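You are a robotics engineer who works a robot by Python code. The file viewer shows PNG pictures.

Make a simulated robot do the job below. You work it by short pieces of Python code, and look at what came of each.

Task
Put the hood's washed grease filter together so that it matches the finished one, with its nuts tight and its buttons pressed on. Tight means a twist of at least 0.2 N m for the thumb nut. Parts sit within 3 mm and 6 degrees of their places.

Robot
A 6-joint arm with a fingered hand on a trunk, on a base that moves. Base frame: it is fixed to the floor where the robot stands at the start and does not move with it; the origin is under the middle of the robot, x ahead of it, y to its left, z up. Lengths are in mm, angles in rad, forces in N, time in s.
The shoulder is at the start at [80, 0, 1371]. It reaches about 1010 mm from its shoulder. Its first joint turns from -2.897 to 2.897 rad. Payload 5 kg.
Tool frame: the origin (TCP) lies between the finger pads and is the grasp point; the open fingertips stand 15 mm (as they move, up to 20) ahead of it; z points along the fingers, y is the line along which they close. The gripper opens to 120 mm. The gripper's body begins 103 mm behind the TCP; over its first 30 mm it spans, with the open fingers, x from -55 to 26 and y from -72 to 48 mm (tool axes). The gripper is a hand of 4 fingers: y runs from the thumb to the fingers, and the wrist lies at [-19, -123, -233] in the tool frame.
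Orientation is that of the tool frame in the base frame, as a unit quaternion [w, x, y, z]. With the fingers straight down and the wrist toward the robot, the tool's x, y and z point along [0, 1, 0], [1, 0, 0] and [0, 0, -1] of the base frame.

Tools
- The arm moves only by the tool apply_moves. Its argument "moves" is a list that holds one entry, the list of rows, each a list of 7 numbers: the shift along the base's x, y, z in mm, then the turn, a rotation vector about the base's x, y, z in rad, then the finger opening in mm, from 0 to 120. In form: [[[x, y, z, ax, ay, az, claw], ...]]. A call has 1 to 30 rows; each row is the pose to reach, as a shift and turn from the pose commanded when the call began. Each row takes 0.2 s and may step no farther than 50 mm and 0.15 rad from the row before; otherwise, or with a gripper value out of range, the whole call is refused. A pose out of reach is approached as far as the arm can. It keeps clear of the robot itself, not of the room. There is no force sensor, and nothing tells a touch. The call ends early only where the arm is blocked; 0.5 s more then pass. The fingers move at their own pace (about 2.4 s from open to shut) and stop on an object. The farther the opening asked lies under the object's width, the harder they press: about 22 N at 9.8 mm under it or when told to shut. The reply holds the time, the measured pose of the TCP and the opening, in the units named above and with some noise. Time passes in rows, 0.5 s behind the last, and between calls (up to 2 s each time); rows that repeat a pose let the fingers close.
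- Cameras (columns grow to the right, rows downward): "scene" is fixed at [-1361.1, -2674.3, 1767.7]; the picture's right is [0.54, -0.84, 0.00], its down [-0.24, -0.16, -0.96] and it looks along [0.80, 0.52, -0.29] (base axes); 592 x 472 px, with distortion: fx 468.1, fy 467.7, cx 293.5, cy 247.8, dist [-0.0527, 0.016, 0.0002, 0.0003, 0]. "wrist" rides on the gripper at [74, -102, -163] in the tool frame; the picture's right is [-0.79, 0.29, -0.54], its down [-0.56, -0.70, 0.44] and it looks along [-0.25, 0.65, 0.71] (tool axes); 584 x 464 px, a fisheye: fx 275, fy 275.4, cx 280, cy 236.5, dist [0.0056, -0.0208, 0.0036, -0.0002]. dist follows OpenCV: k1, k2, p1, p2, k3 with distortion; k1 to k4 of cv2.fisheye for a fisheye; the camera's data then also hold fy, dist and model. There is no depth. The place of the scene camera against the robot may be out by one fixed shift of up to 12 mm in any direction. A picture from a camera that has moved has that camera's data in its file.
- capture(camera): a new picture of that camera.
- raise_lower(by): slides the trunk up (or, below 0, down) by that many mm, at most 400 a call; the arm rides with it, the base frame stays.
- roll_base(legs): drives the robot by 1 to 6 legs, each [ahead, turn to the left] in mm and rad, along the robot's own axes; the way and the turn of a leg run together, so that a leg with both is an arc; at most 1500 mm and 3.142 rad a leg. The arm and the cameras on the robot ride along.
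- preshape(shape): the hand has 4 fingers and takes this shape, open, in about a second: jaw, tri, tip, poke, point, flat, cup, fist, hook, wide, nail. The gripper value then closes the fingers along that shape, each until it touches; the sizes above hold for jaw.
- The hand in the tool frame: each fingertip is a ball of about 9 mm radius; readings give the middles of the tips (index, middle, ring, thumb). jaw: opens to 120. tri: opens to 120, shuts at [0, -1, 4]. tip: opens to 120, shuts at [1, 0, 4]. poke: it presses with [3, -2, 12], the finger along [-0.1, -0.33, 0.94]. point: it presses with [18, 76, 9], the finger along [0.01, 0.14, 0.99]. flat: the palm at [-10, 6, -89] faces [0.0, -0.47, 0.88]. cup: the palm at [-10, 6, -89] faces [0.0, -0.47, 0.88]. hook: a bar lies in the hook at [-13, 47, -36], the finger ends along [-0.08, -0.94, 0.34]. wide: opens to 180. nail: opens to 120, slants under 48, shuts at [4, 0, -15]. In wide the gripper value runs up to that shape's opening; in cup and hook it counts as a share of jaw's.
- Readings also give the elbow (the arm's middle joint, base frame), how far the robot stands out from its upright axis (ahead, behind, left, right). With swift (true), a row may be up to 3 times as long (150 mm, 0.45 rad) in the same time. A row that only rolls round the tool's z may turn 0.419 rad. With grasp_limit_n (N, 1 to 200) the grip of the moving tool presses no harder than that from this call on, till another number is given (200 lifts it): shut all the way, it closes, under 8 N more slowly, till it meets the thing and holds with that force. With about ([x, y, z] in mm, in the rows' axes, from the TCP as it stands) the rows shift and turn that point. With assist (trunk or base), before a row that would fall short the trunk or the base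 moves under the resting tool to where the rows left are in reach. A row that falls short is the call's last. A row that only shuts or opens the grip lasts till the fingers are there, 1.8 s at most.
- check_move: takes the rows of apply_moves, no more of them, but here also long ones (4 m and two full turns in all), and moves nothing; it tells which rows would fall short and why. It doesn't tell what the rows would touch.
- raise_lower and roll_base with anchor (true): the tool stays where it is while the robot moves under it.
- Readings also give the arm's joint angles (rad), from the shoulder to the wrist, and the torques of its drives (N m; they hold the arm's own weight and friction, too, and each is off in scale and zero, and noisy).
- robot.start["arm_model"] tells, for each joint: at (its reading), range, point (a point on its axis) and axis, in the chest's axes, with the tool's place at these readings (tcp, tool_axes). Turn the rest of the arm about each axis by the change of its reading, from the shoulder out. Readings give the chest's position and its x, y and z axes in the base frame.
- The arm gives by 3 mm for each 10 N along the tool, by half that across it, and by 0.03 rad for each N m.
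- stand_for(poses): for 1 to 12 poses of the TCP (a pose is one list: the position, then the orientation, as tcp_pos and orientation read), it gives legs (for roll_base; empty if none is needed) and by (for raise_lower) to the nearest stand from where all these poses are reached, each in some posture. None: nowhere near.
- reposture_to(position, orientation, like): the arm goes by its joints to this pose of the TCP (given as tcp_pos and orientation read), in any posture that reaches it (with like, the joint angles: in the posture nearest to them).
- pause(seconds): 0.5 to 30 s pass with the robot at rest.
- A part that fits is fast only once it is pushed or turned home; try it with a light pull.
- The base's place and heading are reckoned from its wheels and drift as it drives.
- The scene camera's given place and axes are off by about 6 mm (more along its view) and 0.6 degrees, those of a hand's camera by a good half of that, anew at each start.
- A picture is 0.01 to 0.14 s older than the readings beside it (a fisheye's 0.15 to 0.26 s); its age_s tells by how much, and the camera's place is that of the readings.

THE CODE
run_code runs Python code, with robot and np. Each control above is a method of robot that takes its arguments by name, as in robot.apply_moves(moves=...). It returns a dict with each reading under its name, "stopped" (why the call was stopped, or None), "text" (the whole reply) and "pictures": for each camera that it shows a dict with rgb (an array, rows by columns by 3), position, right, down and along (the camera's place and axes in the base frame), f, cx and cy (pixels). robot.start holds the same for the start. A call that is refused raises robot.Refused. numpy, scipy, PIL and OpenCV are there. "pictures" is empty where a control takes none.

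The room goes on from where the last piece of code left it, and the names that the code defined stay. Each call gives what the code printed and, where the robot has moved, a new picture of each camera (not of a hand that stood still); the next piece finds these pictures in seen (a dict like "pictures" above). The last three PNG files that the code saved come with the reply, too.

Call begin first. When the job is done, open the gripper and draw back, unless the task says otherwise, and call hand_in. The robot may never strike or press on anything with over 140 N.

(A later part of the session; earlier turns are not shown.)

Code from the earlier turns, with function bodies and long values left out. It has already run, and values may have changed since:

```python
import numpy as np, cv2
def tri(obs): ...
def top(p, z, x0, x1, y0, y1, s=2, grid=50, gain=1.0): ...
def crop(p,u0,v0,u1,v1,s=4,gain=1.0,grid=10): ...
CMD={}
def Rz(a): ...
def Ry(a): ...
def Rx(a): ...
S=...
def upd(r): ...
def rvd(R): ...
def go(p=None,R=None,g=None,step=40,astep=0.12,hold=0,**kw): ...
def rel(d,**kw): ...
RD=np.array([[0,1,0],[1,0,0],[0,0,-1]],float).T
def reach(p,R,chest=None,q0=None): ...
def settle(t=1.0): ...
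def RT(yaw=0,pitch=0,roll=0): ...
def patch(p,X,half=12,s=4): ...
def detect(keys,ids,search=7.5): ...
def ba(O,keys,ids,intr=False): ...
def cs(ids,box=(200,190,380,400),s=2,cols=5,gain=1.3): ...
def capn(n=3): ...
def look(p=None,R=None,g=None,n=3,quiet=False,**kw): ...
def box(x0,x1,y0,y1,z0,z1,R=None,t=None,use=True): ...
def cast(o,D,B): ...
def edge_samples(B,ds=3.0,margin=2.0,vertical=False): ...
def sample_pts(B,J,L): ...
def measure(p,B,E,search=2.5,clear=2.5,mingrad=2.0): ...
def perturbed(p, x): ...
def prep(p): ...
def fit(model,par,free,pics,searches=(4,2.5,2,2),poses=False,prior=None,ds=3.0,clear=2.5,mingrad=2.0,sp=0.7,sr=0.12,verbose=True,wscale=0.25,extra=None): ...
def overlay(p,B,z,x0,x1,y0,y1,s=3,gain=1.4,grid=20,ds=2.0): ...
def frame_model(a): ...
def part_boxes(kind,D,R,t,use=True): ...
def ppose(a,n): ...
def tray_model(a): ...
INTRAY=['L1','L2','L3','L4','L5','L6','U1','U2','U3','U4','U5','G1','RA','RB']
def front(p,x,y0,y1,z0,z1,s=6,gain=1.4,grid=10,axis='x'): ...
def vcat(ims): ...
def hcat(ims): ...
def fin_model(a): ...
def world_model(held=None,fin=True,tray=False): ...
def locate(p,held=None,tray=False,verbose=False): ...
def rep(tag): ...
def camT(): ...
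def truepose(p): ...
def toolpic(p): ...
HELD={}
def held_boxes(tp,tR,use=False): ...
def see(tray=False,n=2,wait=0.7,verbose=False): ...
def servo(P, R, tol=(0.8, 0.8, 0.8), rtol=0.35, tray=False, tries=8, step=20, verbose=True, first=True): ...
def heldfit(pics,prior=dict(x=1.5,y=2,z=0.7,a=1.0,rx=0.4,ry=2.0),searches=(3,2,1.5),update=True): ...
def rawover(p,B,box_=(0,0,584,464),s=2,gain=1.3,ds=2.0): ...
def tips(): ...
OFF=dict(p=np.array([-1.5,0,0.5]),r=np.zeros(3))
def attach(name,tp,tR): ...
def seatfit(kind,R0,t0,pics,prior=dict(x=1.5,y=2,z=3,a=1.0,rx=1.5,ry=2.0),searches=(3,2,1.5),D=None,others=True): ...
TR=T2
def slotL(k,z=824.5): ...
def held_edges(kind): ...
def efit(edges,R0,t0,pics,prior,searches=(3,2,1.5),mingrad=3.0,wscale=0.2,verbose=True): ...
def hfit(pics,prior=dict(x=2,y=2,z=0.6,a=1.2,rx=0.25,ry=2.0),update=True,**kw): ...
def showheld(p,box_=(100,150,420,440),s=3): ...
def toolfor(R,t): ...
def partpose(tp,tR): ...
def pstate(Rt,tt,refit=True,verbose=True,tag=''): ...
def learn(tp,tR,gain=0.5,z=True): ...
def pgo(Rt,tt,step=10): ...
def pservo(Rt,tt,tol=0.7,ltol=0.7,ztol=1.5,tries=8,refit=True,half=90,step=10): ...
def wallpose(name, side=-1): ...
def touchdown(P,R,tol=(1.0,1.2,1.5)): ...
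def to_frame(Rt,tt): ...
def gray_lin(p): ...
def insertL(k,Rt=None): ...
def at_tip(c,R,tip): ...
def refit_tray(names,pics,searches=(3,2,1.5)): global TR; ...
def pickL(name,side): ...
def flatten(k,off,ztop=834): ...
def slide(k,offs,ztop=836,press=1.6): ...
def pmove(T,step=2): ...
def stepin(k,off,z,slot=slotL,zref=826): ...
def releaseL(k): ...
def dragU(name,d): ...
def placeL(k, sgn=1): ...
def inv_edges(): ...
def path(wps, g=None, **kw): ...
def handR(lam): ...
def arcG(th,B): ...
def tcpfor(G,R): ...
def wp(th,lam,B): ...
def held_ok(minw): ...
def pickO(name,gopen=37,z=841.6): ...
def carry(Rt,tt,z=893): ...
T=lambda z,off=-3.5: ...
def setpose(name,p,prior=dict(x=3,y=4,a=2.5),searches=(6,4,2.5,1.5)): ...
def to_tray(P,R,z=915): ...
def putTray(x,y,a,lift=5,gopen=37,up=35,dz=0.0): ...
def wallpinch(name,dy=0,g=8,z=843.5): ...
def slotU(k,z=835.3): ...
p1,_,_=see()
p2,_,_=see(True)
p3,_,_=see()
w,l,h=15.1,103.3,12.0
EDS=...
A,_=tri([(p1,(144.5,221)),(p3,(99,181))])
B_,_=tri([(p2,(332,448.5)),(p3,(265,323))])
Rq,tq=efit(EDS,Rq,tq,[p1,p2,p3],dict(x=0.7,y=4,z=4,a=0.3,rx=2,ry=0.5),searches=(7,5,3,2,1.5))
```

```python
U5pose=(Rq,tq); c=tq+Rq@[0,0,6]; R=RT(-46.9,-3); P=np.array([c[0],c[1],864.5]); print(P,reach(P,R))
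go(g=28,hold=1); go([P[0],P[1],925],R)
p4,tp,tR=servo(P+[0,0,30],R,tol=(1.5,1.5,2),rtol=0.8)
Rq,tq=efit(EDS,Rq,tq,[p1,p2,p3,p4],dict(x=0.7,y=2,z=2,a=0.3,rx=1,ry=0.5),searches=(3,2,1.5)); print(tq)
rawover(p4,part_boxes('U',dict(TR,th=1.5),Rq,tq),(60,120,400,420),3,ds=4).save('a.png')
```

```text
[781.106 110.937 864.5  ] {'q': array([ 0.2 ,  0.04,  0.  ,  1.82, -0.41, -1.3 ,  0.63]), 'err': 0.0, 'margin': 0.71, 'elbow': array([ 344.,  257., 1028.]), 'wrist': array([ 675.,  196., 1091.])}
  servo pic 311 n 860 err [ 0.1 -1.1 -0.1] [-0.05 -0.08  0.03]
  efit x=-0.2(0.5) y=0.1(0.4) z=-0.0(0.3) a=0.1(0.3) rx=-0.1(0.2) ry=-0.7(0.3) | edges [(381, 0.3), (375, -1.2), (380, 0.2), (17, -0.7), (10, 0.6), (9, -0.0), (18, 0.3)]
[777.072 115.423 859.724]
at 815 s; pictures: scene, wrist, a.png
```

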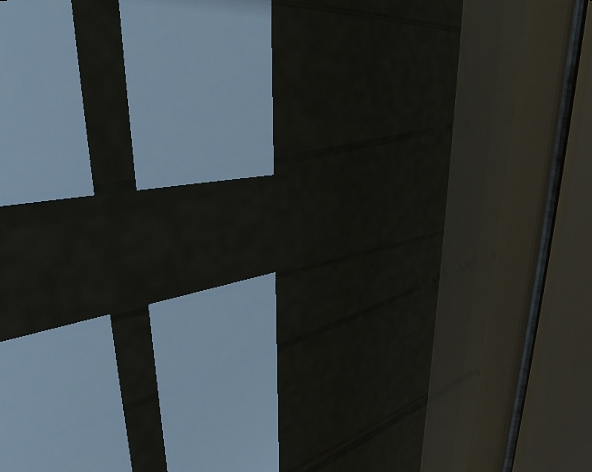

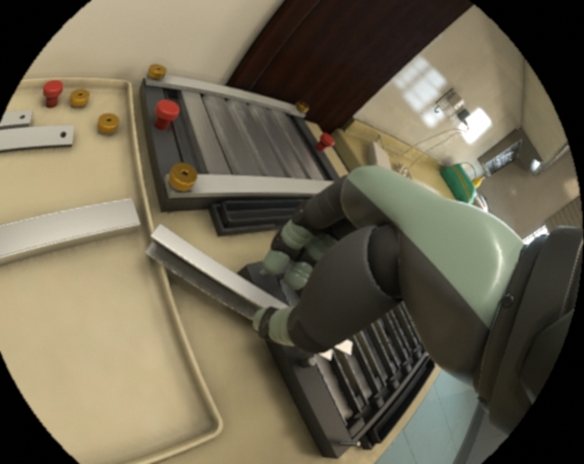

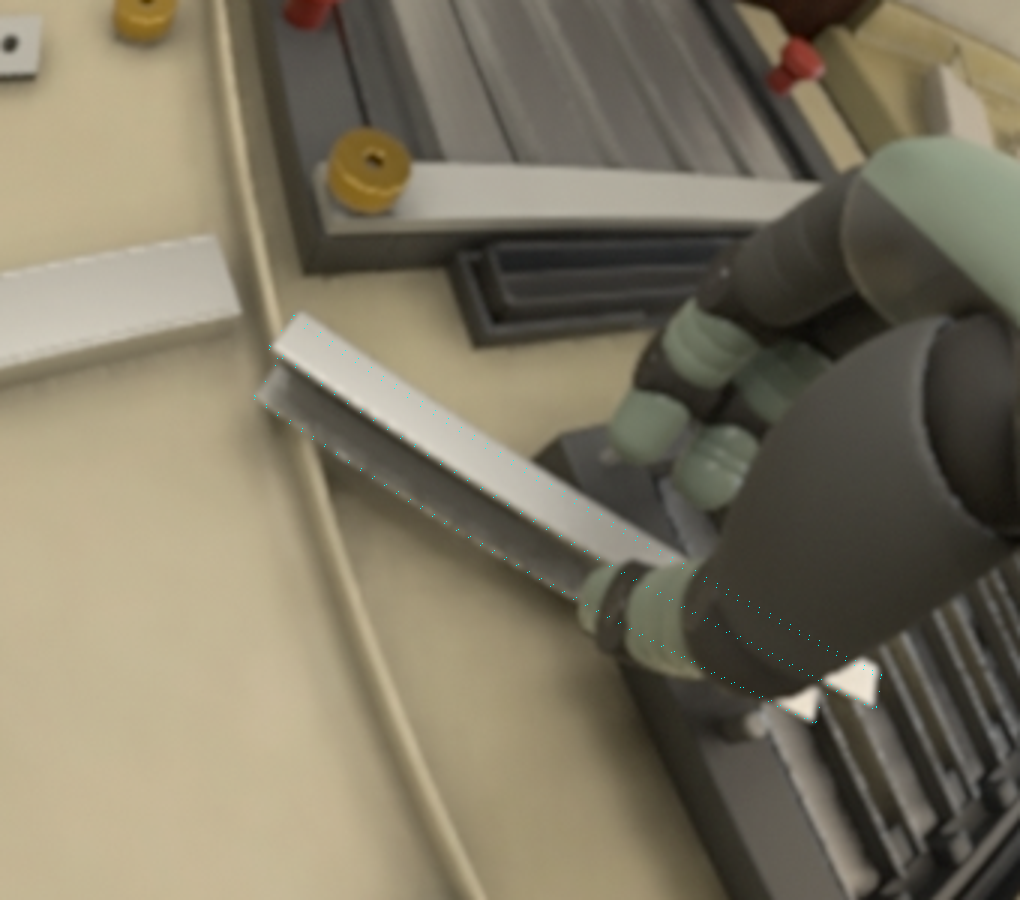

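```python
go(CMD['p']+[0,0,P[2]-tp[2]],step=6); go(g=0,hold=3,grasp_limit_n=10); p,tp,tR=see(); print((tp-P).round(1),(tp-CMD['p']).round(1),S['finger_gap'],tips())
rel([0,0,8],step=3); p5,tp,tR=see(); print(S['finger_gap'],tips())
hcat([crop(q,100,180,400,420,2,1.3,0) for q in (p,p5)]).save('a.png')
```

```text
[ 1.3  0.1 -0.3] [-1.2  0.9  0.3] 3.7 [[10.3, 10.6, 4.4], [-12.6, 10.5, 3.7], [-0.1, -8.8, 3.5]]
3.7 [[10.3, 10.6, 4.4], [-12.6, 10.5, 3.7], [-0.1, -8.8, 3.5]]
at 821 s; pictures: scene, wrist, a.png
```

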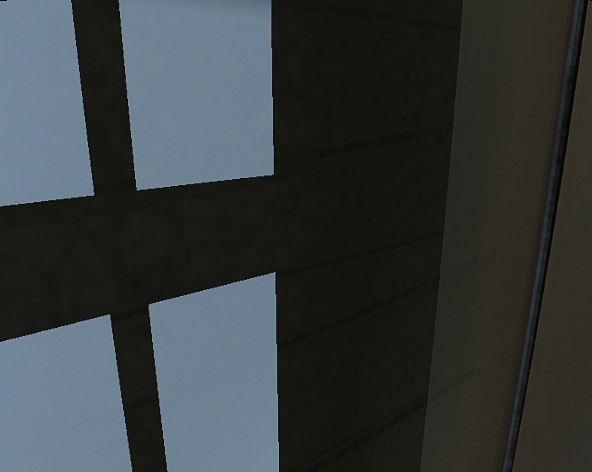

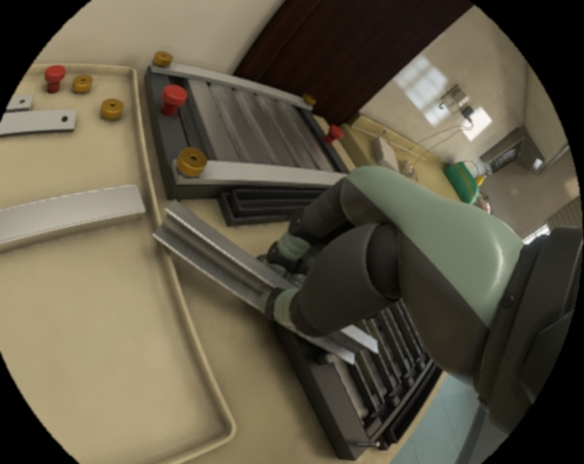

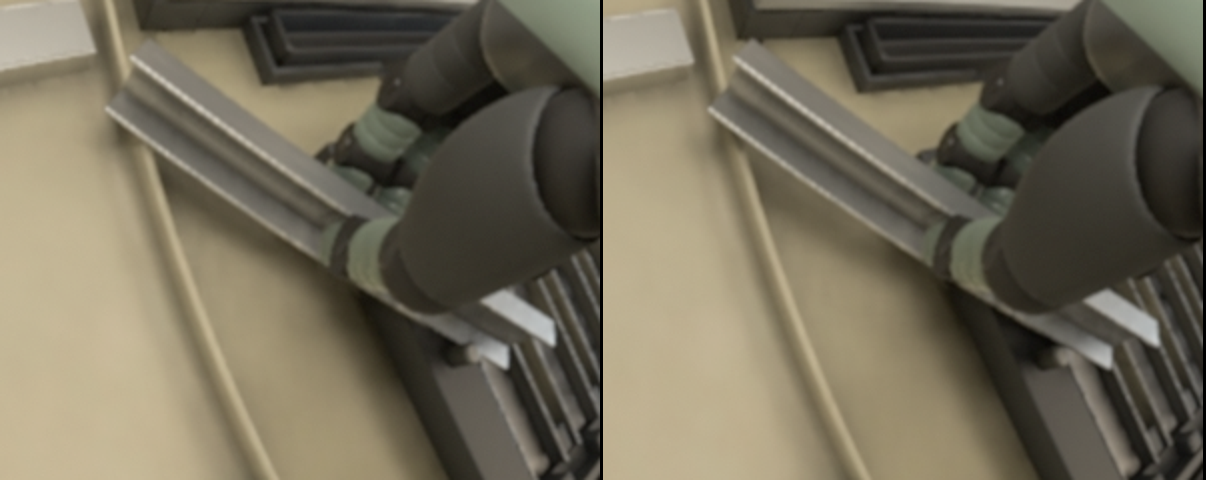

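```python
q=toolpic(p5)
Rh0=tR.T@Rq; 
best=[]
for lean in (15,25,35,45):
    Rh=Rh0@Ry(lean); th_=np.array([-0.8,2.0,4.0])-Rh@np.array([0,0,12.5])
    w,l,h=15.1,103.3,13
    E2=[((-w+0.7,-l+2,0),(-w+0.7,-l+50,0),None,1.0),((-w,20,0),(-w,l-2,0),None,1.0),((-w,20,h),(-w,l-2,h),None,1.0),((w,20,0),(w,l-2,0),None,1),((w,-l+2,0),(w,-l+40,0),None,1),((-w,l,2),(-w,l,h-2),None,1),((-w,-l,2),(-w,-l,h-2),None,1),((w,-l,2),(w,-l,h-2),None,1),((w,l,2),(w,l,h-2),None,1)]
    R_,t_=efit(E2,Rh,th_,[q],dict(x=4,y=3,z=1,a=2,rx=1.5,ry=6),searches=(6,4,3,2,1.5)); best.append((R_,t_)); print(lean,(tR@R_).round(2)[2],t_.round(1))
hcat([rawover(q,part_boxes('U',dict(TR,th=1.5,Uh=13),*b),(140,190,390,380),2) for b in best[1:3]]).save('a.png')
```

```text
efit x=1.0(0.7) y=-0.2(0.7) z=-0.4(0.7) a=1.5(0.6) rx=1.3(0.7) ry=-6.6(0.6) | edges [(22, -0.4), (54, 0.2), (44, -0.7), (54, 0.0), (17, 0.3), (6, -0.4), (6, 0.6), (6, -1.0), (6, 0.3)]
15 [-0.99 -0.   -0.12] [ -1.  -10.7   1.3]
  efit x=3.1(0.5) y=-0.2(0.7) z=-0.3(0.8) a=1.6(0.4) rx=1.2(0.7) ry=-16.5(0.6) | edges [(22, -0.4), (54, 0.2), (44, -0.7), (54, -0.0), (17, 0.3), (6, -0.4), (6, 0.9), (6, -0.7), (6, 0.4)]
25 [-0.99 -0.   -0.12] [ -1.  -10.8   1. ]
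  efit x=-0.5(0.4) y=0.4(1.1) z=1.1(0.8) a=1.4(0.4) rx=2.1(0.9) ry=16.3(1.8) | edges [(14, 0.0), (43, 0.4), (46, 0.7), (54, -0.3), (22, -0.2), (6, -0.2), (6, 1.0), (6, 0.6), (4, 0.1)]
35 [-0.65 -0.02 -0.76] [-0.2 -6.9 -3.2]
  efit x=1.2(0.3) y=0.3(1.6) z=0.7(0.9) a=1.9(0.2) rx=1.3(1.0) ry=9.5(1.6) | edges [(14, -0.0), (43, 0.8), (46, 0.2), (54, -0.1), (21, -0.3), (6, 0.0), (6, 0.5), (6, 0.9), (5, 0.7)]
45 [-0.6  -0.01 -0.8 ] [-0.3 -7.  -3.7]
at 821 s; pictures: a.png
```

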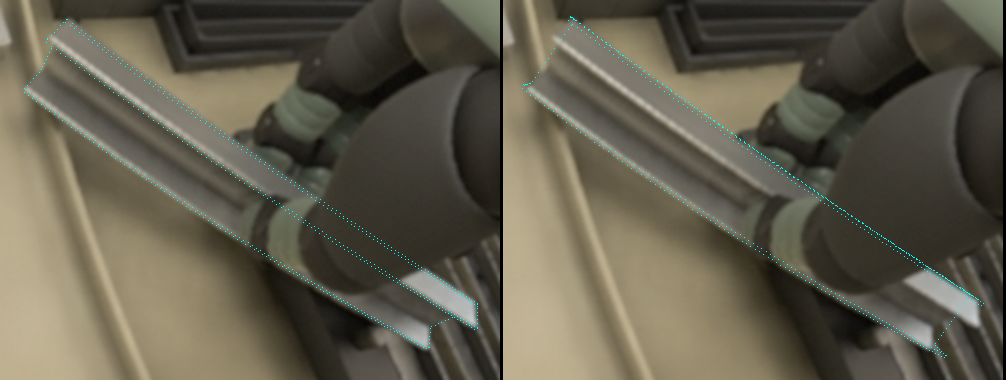

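```python
HELD.clear(); HELD.update(kind='U',name='U5',R=best[1][0],t=best[1][1])
Rt=Ry(-3)@Ry(90); print(Rt.round(2))
P,R=toolfor(Rt,np.array([790,300,827.4+15.1+0.8])); print(P,rvd(R@RD.T),reach(P,R))
path([(CMD['p']+[0,0,14],None,7,0.1),([800,220,887],Rz(-20)@R,20,0.07),([P[0],P[1],887],R,20,0.07),(P-OFF['p']+[0,0,6],R,10,0.1)])
p,tp,tR=see(True); print(tips(),(tp-P).round(1))
R_,t_=efit(E2,HELD['R'],HELD['t'],[toolpic(p)],dict(x=2,y=2,z=1,a=1.5,rx=1.5,ry=3)); HELD['R'],HELD['t']=R_,t_
print(partpose(tp,tR))
rawover(toolpic(p),part_boxes('U',dict(TR,th=1.5,Uh=13),R_,t_),(140,190,390,380),3).save('a.png')
```

```text
[[ 0.05  0.    1.  ]
 [ 0.    1.    0.  ]
 [-1.    0.    0.05]]
[800.303 301.262 846.718] [  0.154 -12.864   1.706] {'q': array([-0.01, -0.1 ,  0.  ,  1.85,  0.  , -0.88, -0.  ]), 'err': 0.0, 'margin': 0.72, 'elbow': array([ 288.,  268., 1024.]), 'wrist': array([ 629.,  277., 1047.])}
[[10.1, 11.0, 3.8], [-12.6, 10.5, 3.7], [-0.4, -10.0, 2.7]] [-0.6 -0.2  6.7]
  efit x=0.7(0.8) y=0.0(0.9) z=-0.4(0.7) a=-0.6(0.6) rx=-1.0(0.6) ry=1.2(0.6) | edges [(20, -0.2), (54, 0.1), (45, -0.8), (54, 0.0), (14, 0.1), (5, -1.3), (5, 1.1), (6, -0.1), (5, 0.0)]
(array([[ 0.028, -0.017,  0.999],
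       [-0.011,  1.   ,  0.017],
       [-1.   , -0.011,  0.028]]), array([789.031, 299.839, 849.364]))
at 826 s; pictures: scene, wrist, a.png
```

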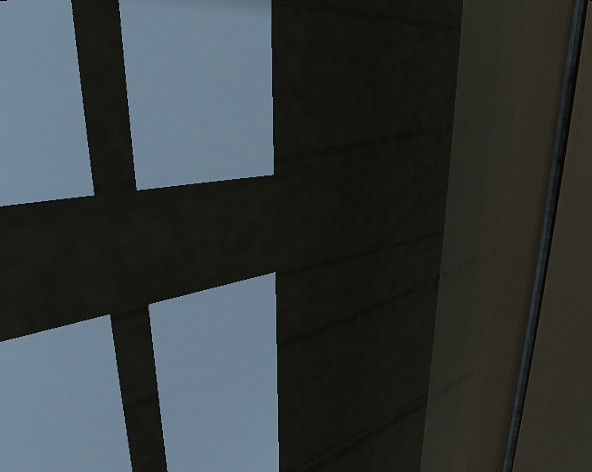

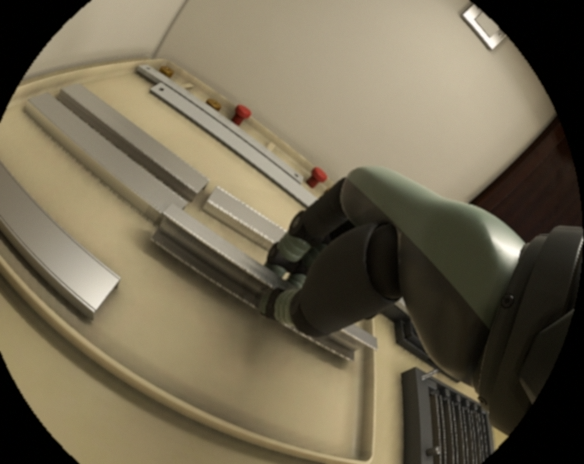

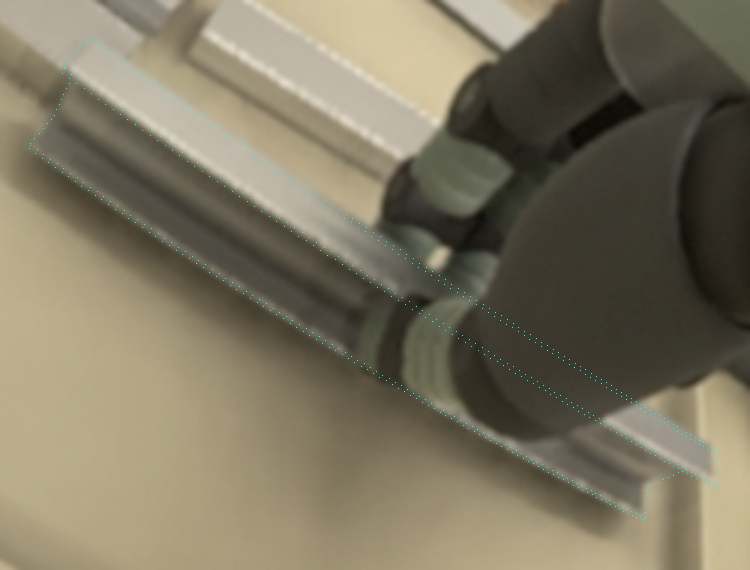

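```python
rel([0,-8,0],step=8); rel([0,0,-6.0],step=2); go(g=20,hold=1); rel([0,0,2],step=2); go(g=36,hold=1); HELD.clear()
go(CMD['p']+[-8,0,9],RT(0,-3),g=60,step=4,astep=0.04,hold=2)
p,tp,tR=see(True); print(tp,tips())
Rq,tq=efit(E2,Ry(90),np.array([789,292,842.5]),[p],dict(x=0.3,y=3,z=3,rx=2)); print(tq,Rq.round(2))
rawover(p,part_boxes('U',dict(TR,th=1.5,Uh=13),Rq,tq),(140,190,390,400),3).save('a.png')
```

```text
[791.575 293.177 858.067] [[11.4, 39.5, 4.4], [-10.8, 39.1, 5.1], [-0.3, -40.3, 3.2]]
  efit x=-0.0(0.3) y=-0.9(0.4) z=-3.0(0.3) rx=-1.7(0.2) | edges [(11, -0.0), (54, 0.5), (51, -0.4), (14, -0.6), (4, 1.0), (6, -0.0), (1, -0.3), (5, -0.5), (2, 1.4)]
[786.03  291.072 842.531] [[ 0.   -0.03  1.  ]
 [ 0.    1.    0.03]
 [-1.    0.    0.  ]]
at 833 s; pictures: scene, wrist, a.png
```

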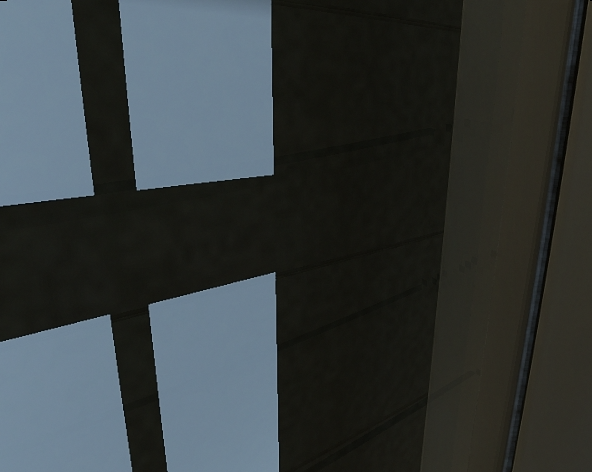

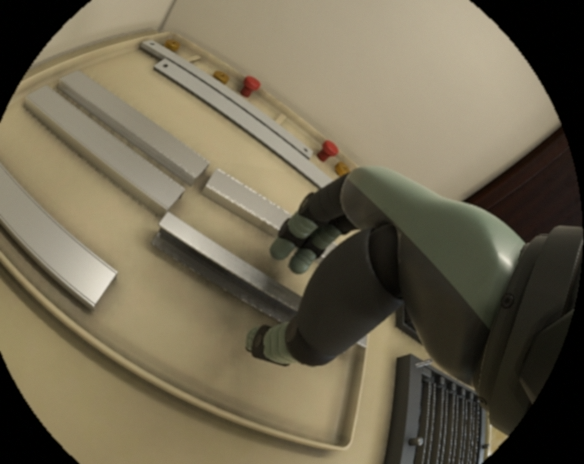

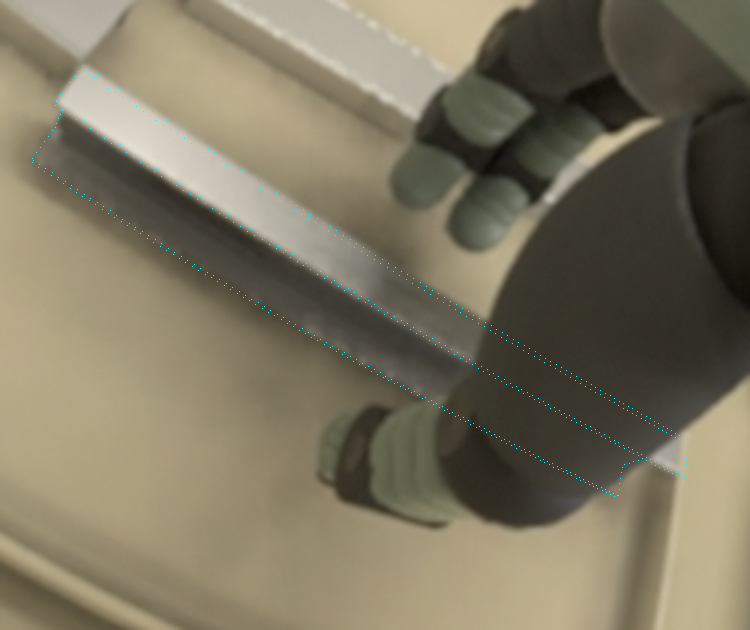

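```python
rel([-20,0,-1],step=10); rel([-24,0,2],step=8); settle(0.5); rel([0,0,25],step=12)
p,tp,tR=see(True); TR['U5x'],TR['U5y'],TR['U5a']=768,291,1.5; INTRAY.append('U5')
overlay(p,tray_model(TR),839.4,690,900,160,450,s=3).save('a.png')
```

```text
at 837 s; pictures: scene, wrist, a.png
```

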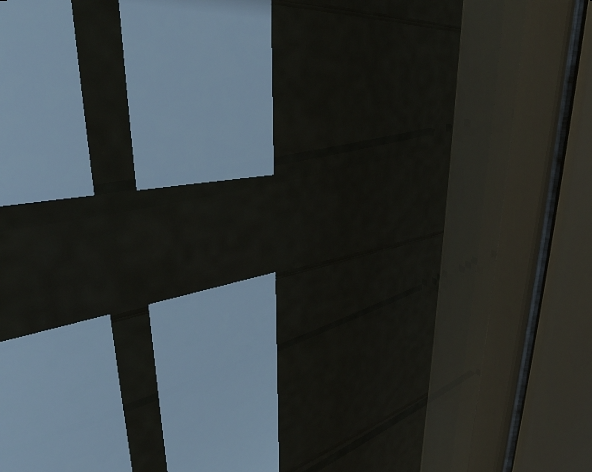

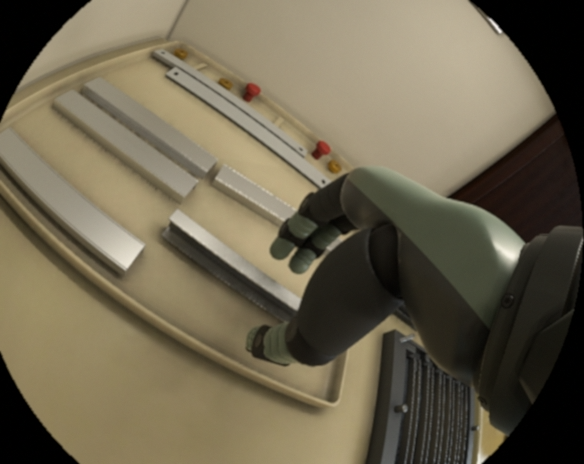

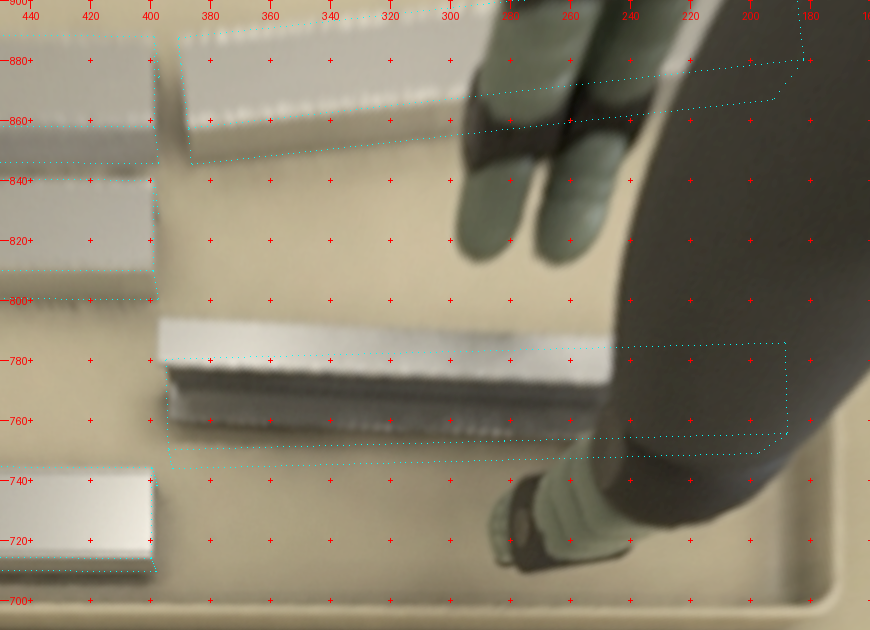

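```python
INTRAY.remove('U5'); p,tp,tR=see(True)
Rq,tq=efit(E2,Rz(-2.5)@Ry(90),np.array([762,291,842.5]),[p],dict(x=0.3,y=3,z=4,rx=2),searches=(6,4,3,2,1.5)); print(tq,Rq.round(3))
rawover(p,part_boxes('U',dict(TR,th=1.5,Uh=13),Rq,tq),(100,190,390,400),3).save('a.png')
```

```text
efit x=-0.0(0.3) y=0.8(0.5) z=-1.1(0.6) rx=0.6(0.5) | edges [None, (54, 0.2), (49, -0.4), (54, 1.2), None, (6, -0.0), None, None, (4, 0.6)]
[760.943 291.826 842.518] [[ 0.     0.053  0.999]
 [ 0.     0.999 -0.053]
 [-1.     0.     0.   ]]
at 838 s; pictures: scene, wrist, a.png
```

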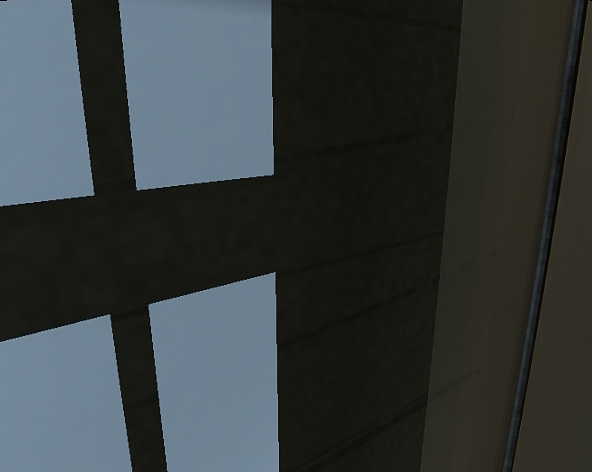

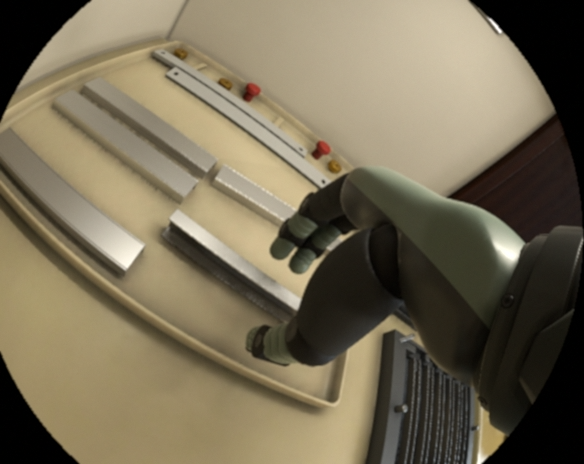

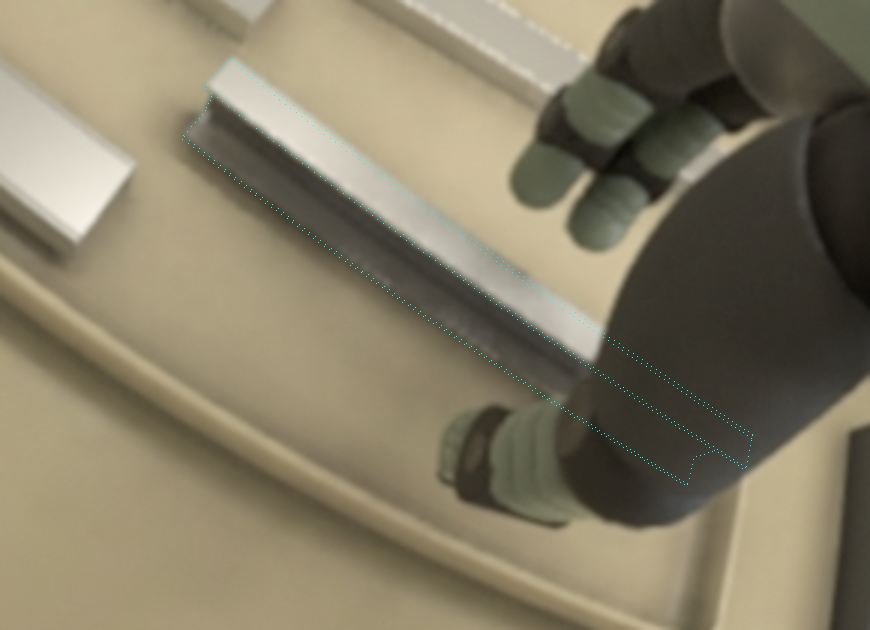

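```python
R=RT(-3,-3); P=np.array([761+3.5-21.3,292+1,871.6])
go(g=24,hold=1); p,tp,tR=servo(P+[0,0,6],R,tol=(1,2,1.5),rtol=0.8,tray=True,step=15); print(tips(),S['joint torques'])
go(CMD['p']+[0,0,P[2]-tp[2]-2.5],step=2); p,tp,tR=see(True); print((tp-P).round(1),(tp-CMD['p']).round(1),tips(),S['joint torques'])
path([(CMD['p']+[-12,0.6,-0.5],None,3,0.1),(CMD['p']+[-26,1.3,-4.5],None,3,0.1)]); settle(0.5); rel([0,0,20],step=10)
p,tp,tR=see(True); TR['U5x'],TR['U5y'],TR['U5a']=746,292,-3; INTRAY.append('U5')
overlay(p,tray_model(TR),839.4,690,900,160,450,s=3).save('a.png')
```

```text
servo pic 318 n 2747 err [-0.2 -0.7  0.9] [-0.32 -0.18  0.27]
[[11.2, 21.2, 5.0], [-10.7, 21.2, 3.8], [-0.4, -22.0, 3.5]] [1.29, 8.78, 0.97, 8.6, 0.04, 0.92, 0.43]
[-0.1  0.6 -1.7] [-2.6  0.7  2.3] [[11.2, 21.2, 5.0], [-10.7, 21.2, 3.8], [-0.4, -22.0, 3.5]] [1.49, 6.71, 0.56, 8.27, -0.06, 0.57, 0.49]
at 847 s; pictures: scene, wrist, a.png
```

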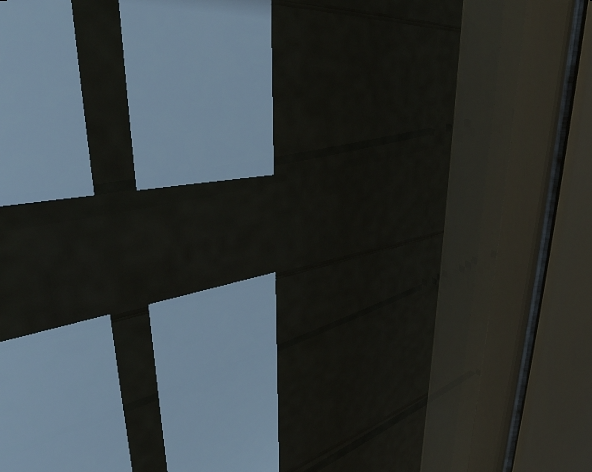

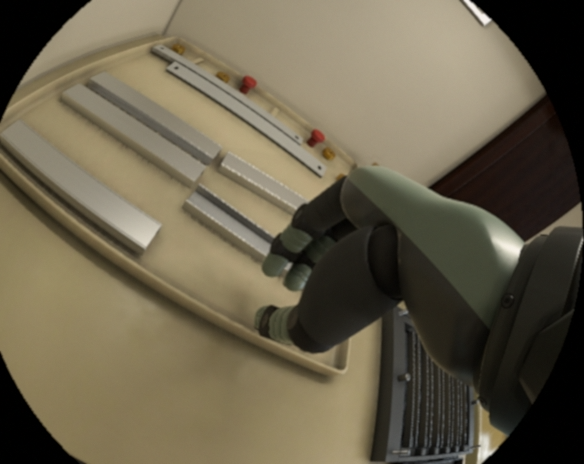

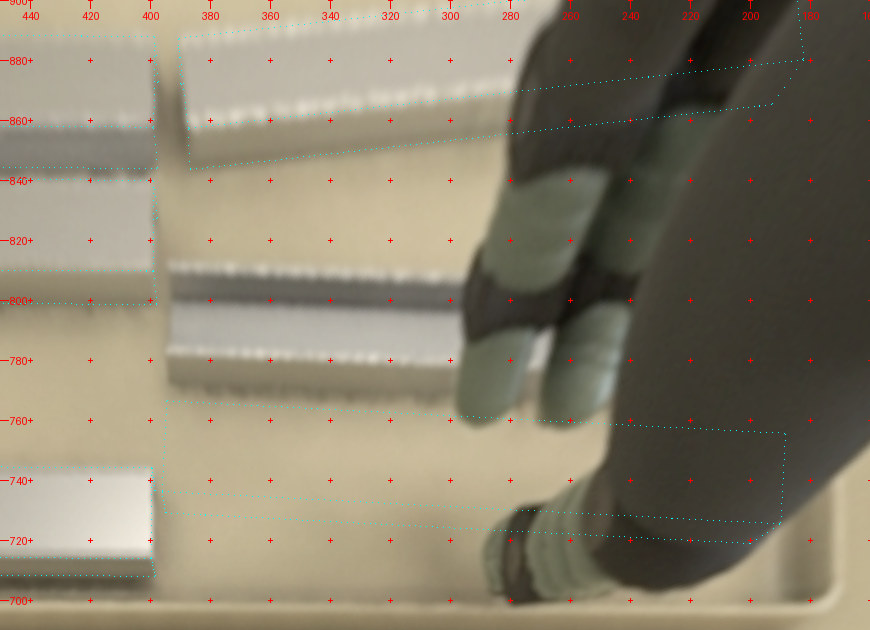

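```python
_he=held_edges; _pb=part_boxes
def held_edges(kind):
    if kind=='V':
        w,l,h,th=15.0,103.3,12.5,1.5
        return [((-w,-l+2,0),(-w,l-2,0),(-1,0,-1),1.0),((-w,-l+2,h),(-w,l-2,h),(1,0,1),0.5),((w-th,-l+2,h),(w-th,l-2,h),(1,0,1),0.5),
                ((-5,l,th),(w-3,l,th),None,0.7),((-w,l,2),(-w,l,h-2),None,0.7),((-w,-l,2),(-w,-l,h-2),None,0.7),((w-th,l,3),(w-th,l,h-2),None,0.5),((-8,-l,th),(w-3,-l,th),None,0.7)]
    return _he(kind)
def part_boxes(kind,D,R,t,use=True):
    if kind=='V': return _pb('L',dict(D,Ll=206.6,Lw=30,th=1.5,Lh=12.5),R,t,use)
    return _pb(kind,D,R,t,use)
INTRAY.remove('U5'); TR.update(V5x=791,V5y=291,V5a=-2.5); INTRAY.append('V5')
go([791,291,885],RT(-2.5,-3),g=37); p,tp,tR=see(True); setpose('V5',p)
def pickO(name,gopen=37,z=841.6,press=2.5,lim=14,dx=0.3,dy=0.0):
    kind=name[0]; go(g=gopen,hold=1)
    def pp():
        R=RT(TR[name+'a'],-3); return np.array([TR[name+'x'],TR[name+'y'],z])+Rz(TR[name+'a'])@np.array([dx,dy,0]),R
    P,R=pp(); to_tray(P,R,z=900)
    p,tp,tR=servo(P+[0,0,18],R,tol=(1.5,1.5,2),rtol=0.8,tray=True)
    setpose(name,p,dict(x=2,y=2,a=1.5),(3,2,1.5)); P,R=pp()
    p,tp,tR=servo(P+[0,0,3],R,tol=(1.2,1.2,1.5),rtol=0.7,tray=True,step=8); t2=S['joint torques']
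    go(CMD['p']+[0,0,P[2]-tp[2]-press],step=2); p,tp,tR=see(True); print('  down',(tp-P).round(1),(tp-CMD['p']).round(1),tips(),np.subtract(S['joint torques'],t2).round(1))
    go(g=0,hold=3,grasp_limit_n=lim); p,tp,tR=see(True); print('  closed',(tp-P).round(1),(tp-CMD['p']).round(1),S['finger_gap'],tips(),np.subtract(S['joint torques'],t2).round(1))
    held_ok(38); attach(name,tp,tR); hfit([p],prior=dict(x=2.5,y=1.5,a=2))
    print('  tips in part',[(HELD['R'].T@(np.array(t)-HELD['t'])).round(1) for t in tips()])
    return p
p=pickO('V5')
rel([0,0,12],step=3); p1,tp,tR=see(True); print(tips()); hfit([p1],update=False,prior=dict(x=1,y=1,z=2,a=1.5,rx=1.5,ry=4))
hcat([showheld(q,(120,180,400,420),2) for q in (p,p1)]).save('a.png')
```

```text
efit x=1.4(0.4) y=-0.1(0.5) a=0.6(0.3) | edges [(46, 1.2), (73, -0.5), (75, 0.3), (11, -0.0), (5, 0.0), (4, 0.2), (4, 0.1), (3, 0.2)]
V5 [792.4 290.9 827.4] -1.9
  servo pic 322 n 2666 err [-0.5  1.1 -0.5] [ 0.12  0.17 -0.25]
  efit x=-0.7(0.3) y=-0.1(0.4) a=-0.6(0.3) | edges [(55, 1.3), (76, -0.7), (77, 0.2), (11, -0.1), (5, -0.0), (4, 1.1), (5, 0.4), (10, 1.2)]
V5 [791.7 290.8 827.4] -2.5
  servo pic 323 n 2582 err [-1.1  0.3  0.1] [ 0.09  0.15 -0.14]
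  down [-0.6  0.3  0.9] [-3.4  0.6  4.4] [[10.9, 26.7, 5.6], [-10.9, 27.2, 3.3], [0.7, -28.8, 3.2]] [-0.7 -3.  -0.4 -1.5 -0.1 -0.6 -0.1]
  closed [-1.1  0.8  1.2] [-4.   1.2  4.7] 21.4 [[10.8, 18.9, 4.5], [-12.0, 19.0, 3.7], [-0.3, -24.3, 4.4]] [-0.4 -2.7  1.4 -2.4 -0.4 -0.2 -0.1]
  efit x=-1.1(1.6) y=0.2(0.6) a=-1.0(1.1) | edges [(5, 1.4), (22, 0.1), (11, -0.6), (11, 0.1), (3, -1.2), (5, 1.2), (4, 0.7), (8, 1.1)]
  tips in part [array([19.2, 11.7, 11.9]), array([ 19.6, -11.1,  12.7]), array([-23.8,  -0.1,   9.8])]
[[10.8, 18.9, 4.5], [-12.2, 19.3, 4.9], [-0.3, -24.3, 4.4]]
  efit x=0.1(0.9) y=-0.3(0.7) z=-0.1(1.4) a=0.4(0.8) rx=-0.2(1.0) ry=0.1(2.7) | edges [(3, -0.6), (21, 0.0), (13, -0.8), (11, -0.1), (2, -1.1), (5, 0.9), None, (12, -0.1)]
at 859 s; pictures: scene, wrist, a.png
```

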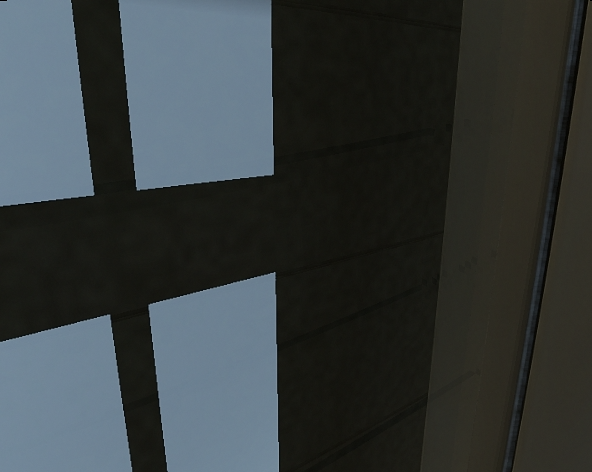

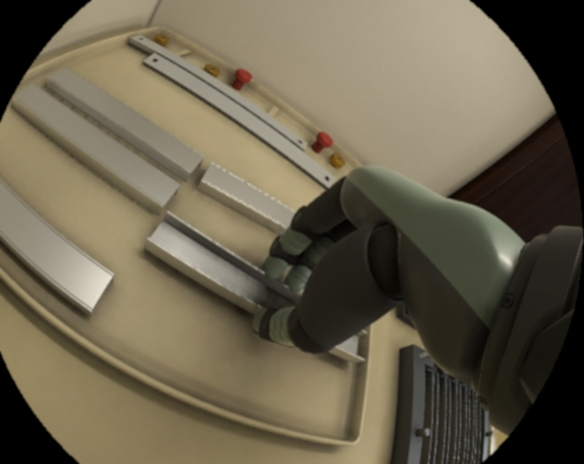

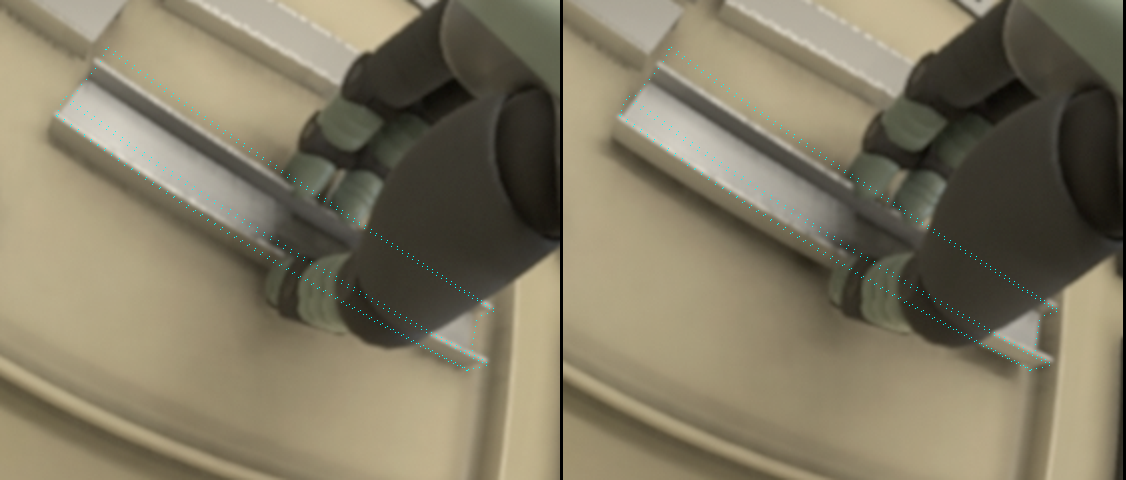

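```python
HELD['R']=HELD['R']@Rz(3); HELD['t']=HELD['t']+HELD['R']@np.array([-2.5,0,0])
hfit([p1],prior=dict(x=2.5,y=1.5,a=2.5),searches=(5,3,2,1.5))
print('  tips in part',[(HELD['R'].T@(np.array(t)-HELD['t'])).round(1) for t in tips()])
showheld(p1,(120,180,400,420),2).save('a.png')
ang=np.degrees(np.arcsin(14.6/162)); Rr=Rx(-ang); tr=np.array([780,232,827.4+103.3*np.sin(np.radians(ang))])
P,R=toolfor(Rr,tr); print(ang,P)
path([(CMD['p']+[0,0,12],None,6,0.1),(P+[0,0,14]-OFF['p'],R,15,0.06),(P+[0,0,2]-OFF['p'],R,4,0.1)])
p,tp,tR=see(True); held_ok(38); print(partpose(tp,tR)[1]-tr,tp-CMD['p'])
go(CMD['p']+[0,0,P[2]-tp[2]-0.5],step=2); p,tp,tR=see(True); print(partpose(tp,tR)[1]-tr,tp-CMD['p'])
go(g=40,hold=2); HELD.clear(); rel([0,0,35],step=10); pa,_,_=see(True)
go([820,130,900],RD); pb,_,_=see(True)
Ri,ti=efit(held_edges('V'),Rr,tr,[pa,pb],dict(x=3,y=3,z=1,a=2,rx=1),searches=(5,3,2,1.5)); print(ti,rvd(Ri))
rawover(pb,part_boxes('V',TR,Ri,ti),(0,100,400,464),s=2).save('b.png')
```

```text
efit x=-0.9(0.3) y=-0.4(0.4) a=-0.2(0.2) | edges [(3, 0.1), (80, -0.1), (57, 0.9), (10, -0.1), (4, 0.6), (5, 0.7), (4, 0.1), (12, -0.1)]
  tips in part [array([23.2, 11.1, 11.9]), array([ 22.8, -11.9,  11.5]), array([-20.3,   1.5,   9.8])]
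5.170709506779999 [783.69  234.375 851.951]
[0.641 0.642 2.655] [-2.824  1.227  1.557]
[1.109 0.393 2.115] [-2.393  0.977  4.151]
  efit x=2.2(0.3) y=0.6(0.4) z=-0.5(0.7) a=-0.0(0.3) rx=-0.1(0.7) | edges [(14, -0.2), (208, -0.3), (208, 0.3), (20, 0.0), (10, 0.2), (10, 0.9), (10, 0.1), (19, -0.1)]
[782.179 232.6   836.178] [-5.304 -0.002 -0.045]
at 869 s; pictures: scene, wrist, a.png, b.png
```

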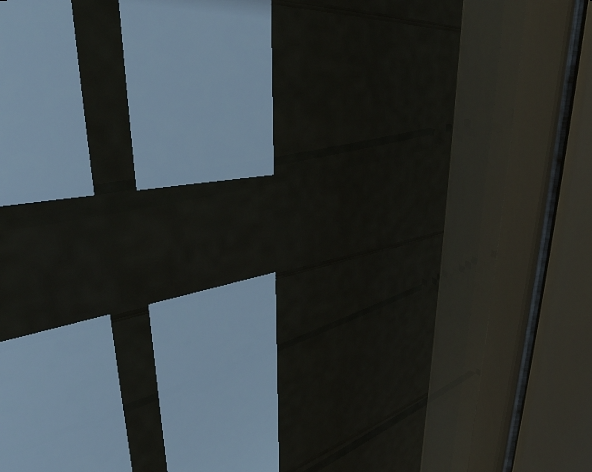

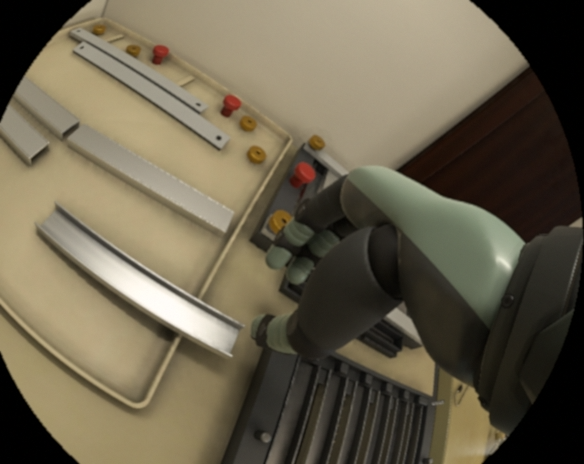

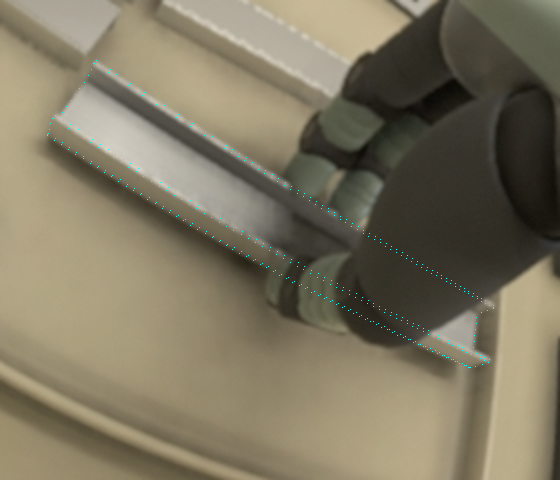

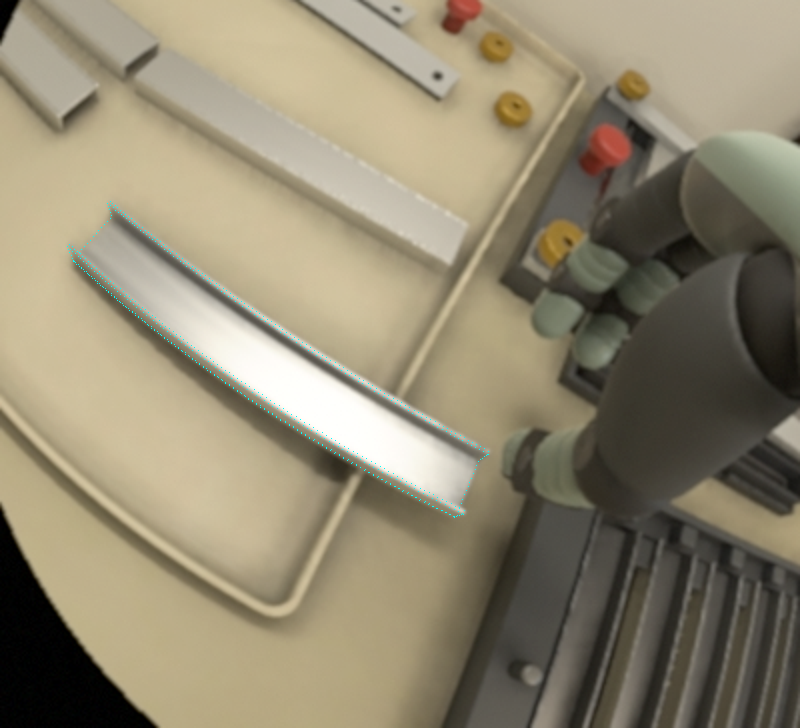

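```python
PIN=np.array([0.4,-0.5,4.0]); YAWF=Rz(0)
G0=ti+Ri@np.array([0,-89.3,6.2]); B0=ti+Ri@np.array([0,103.3,0]); print(G0,B0)
def arcG(th,B):
    t=np.radians(th); u=np.array([0,-np.cos(t),np.sin(t)]); n=np.array([0,np.sin(t),np.cos(t)])
    return B+192.6*u+(6.2*n if th<=90 else -6.2*n)
q0=None
for th,lam,B in [(5.3,-35,B0),(45,4,B0),(80,39,B0+[0,0,5]),(100,59,B0+[0,-80,8]),(112,71,B0+[0,-148,6]),(135,60,B0+[0,-145,0]),(160,45,B0+[0,-145,0]),(177,35,B0+[0,-145,0])]:
    R=handR(lam); P=tcpfor(arcG(th,B),R); r=reach(P,R,q0=q0); q0=r['q']; print(th,lam,P.round(0),r['q'],r['err'],r['margin'])
go([785,150,920],RD); r=upd(robot.preshape(shape='tip')); CMD['g']=S['finger_gap']; go(g=42,hold=1); print(tips())
R=handR(-35); P=tcpfor(G0,R)
go(P+[0,0,50],R)
p,tp,tR=servo(P+[0,0,22],R,tol=(1.5,2,2),rtol=0.8,tray=True,step=15)
p,tp,tR=servo(P,R,tol=(1.0,1.2,0.7),rtol=0.8,tray=True,step=8)
go(g=0,hold=3,grasp_limit_n=14); p,tp,tR=see(True); print(tp-P,S['finger_gap'],S['fingertips'])
for i in (0,3): print('tip in part',Ri.T@(tp+tR@np.array(S['fingertips'][i])-ti))
HELD.update(kind='V',name='V5',R=tR.T@Ri,t=tR.T@(ti-tp))
showheld(p,(20,100,380,420),s=2).save('a.png')
```

```text
[782.109 144.256 850.607] [782.26  335.458 826.629]
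5.3 -35 [783. 142. 854.] [ 0.66  0.17  0.    1.48  0.85 -1.37 -0.47] 0.0 0.64
45 4 [783. 204. 971.] [ 0.2   0.07  0.    2.13  0.07 -1.5  -0.19] 0.0 0.44
80 39 [ 783.  310. 1026.] [-0.43  0.16  0.    2.06 -0.79 -1.63 -0.12] 0.0 0.37
100 59 [ 783.  286. 1028.] [-0.5   0.14  0.    1.92 -1.09 -1.55 -0.18] 0.0 0.46
112 71 [ 783.  258. 1015.] [-0.49  0.09  0.    1.81 -1.26 -1.45 -0.17] 0.0 0.56
135 60 [783. 326. 970.] [-0.58  0.15  0.    1.72 -1.14 -1.53  0.01] 0.0 0.48
160 45 [783. 372. 901.] [-0.59  0.15  0.    1.65 -0.95 -1.48  0.24] 0.0 0.53
177 35 [783. 384. 846.] [-0.55  0.12  0.    1.6  -0.82 -1.36  0.37] 0.0 0.65
[[0.4, 30.4, 5.1], [-10.6, -5.0, -55.9], [-0.4, -31.2, 3.1]]
  servo pic 331 n 2990 err [ 1.5 -0.1  0.4] [-0.38 -0.02  0.26]
  servo pic 332 n 2975 err [-0.9  3.5  3.5] [-1.11 -0.82  0.16]
  servo pic 333 n 2983 err [-0.8  3.1  2.8] [-1.01 -0.61 -0.01]
  servo pic 334 n 2993 err [-0.4  2.8  2.7] [-0.67 -0.75  0.23]
  servo pic 335 n 2947 err [-0.6  3.8  3.5] [-1.1  -0.26  0.04]
  servo pic 336 n 2940 err [-0.7  3.1  2.8] [-1.03 -0.27 -0.16]
  servo pic 337 n 2954 err [-0.6  3.4  2.8] [-1.08 -0.31 -0.09]
  servo pic 338 n 2970 err [-0.4  3.3  2.7] [-1.04 -0.29 -0.1 ]
  servo pic 339 n 2992 err [-0.4  3.4  2.7] [-1.06 -0.29 -0.01]
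  servo: not within tolerance
[ 0.215 -2.12   0.966] 23.7 [[1.3, 20.6, 5.4], [-11.4, -3.4, -69.3], [-33.7, -5.5, -77.5], [0.2, -22.4, 2.4]]
tip in part [ 21.337 -90.657   7.056]
tip in part [-21.763 -91.87    7.515]
at 888 s; pictures: scene, wrist, a.png
```

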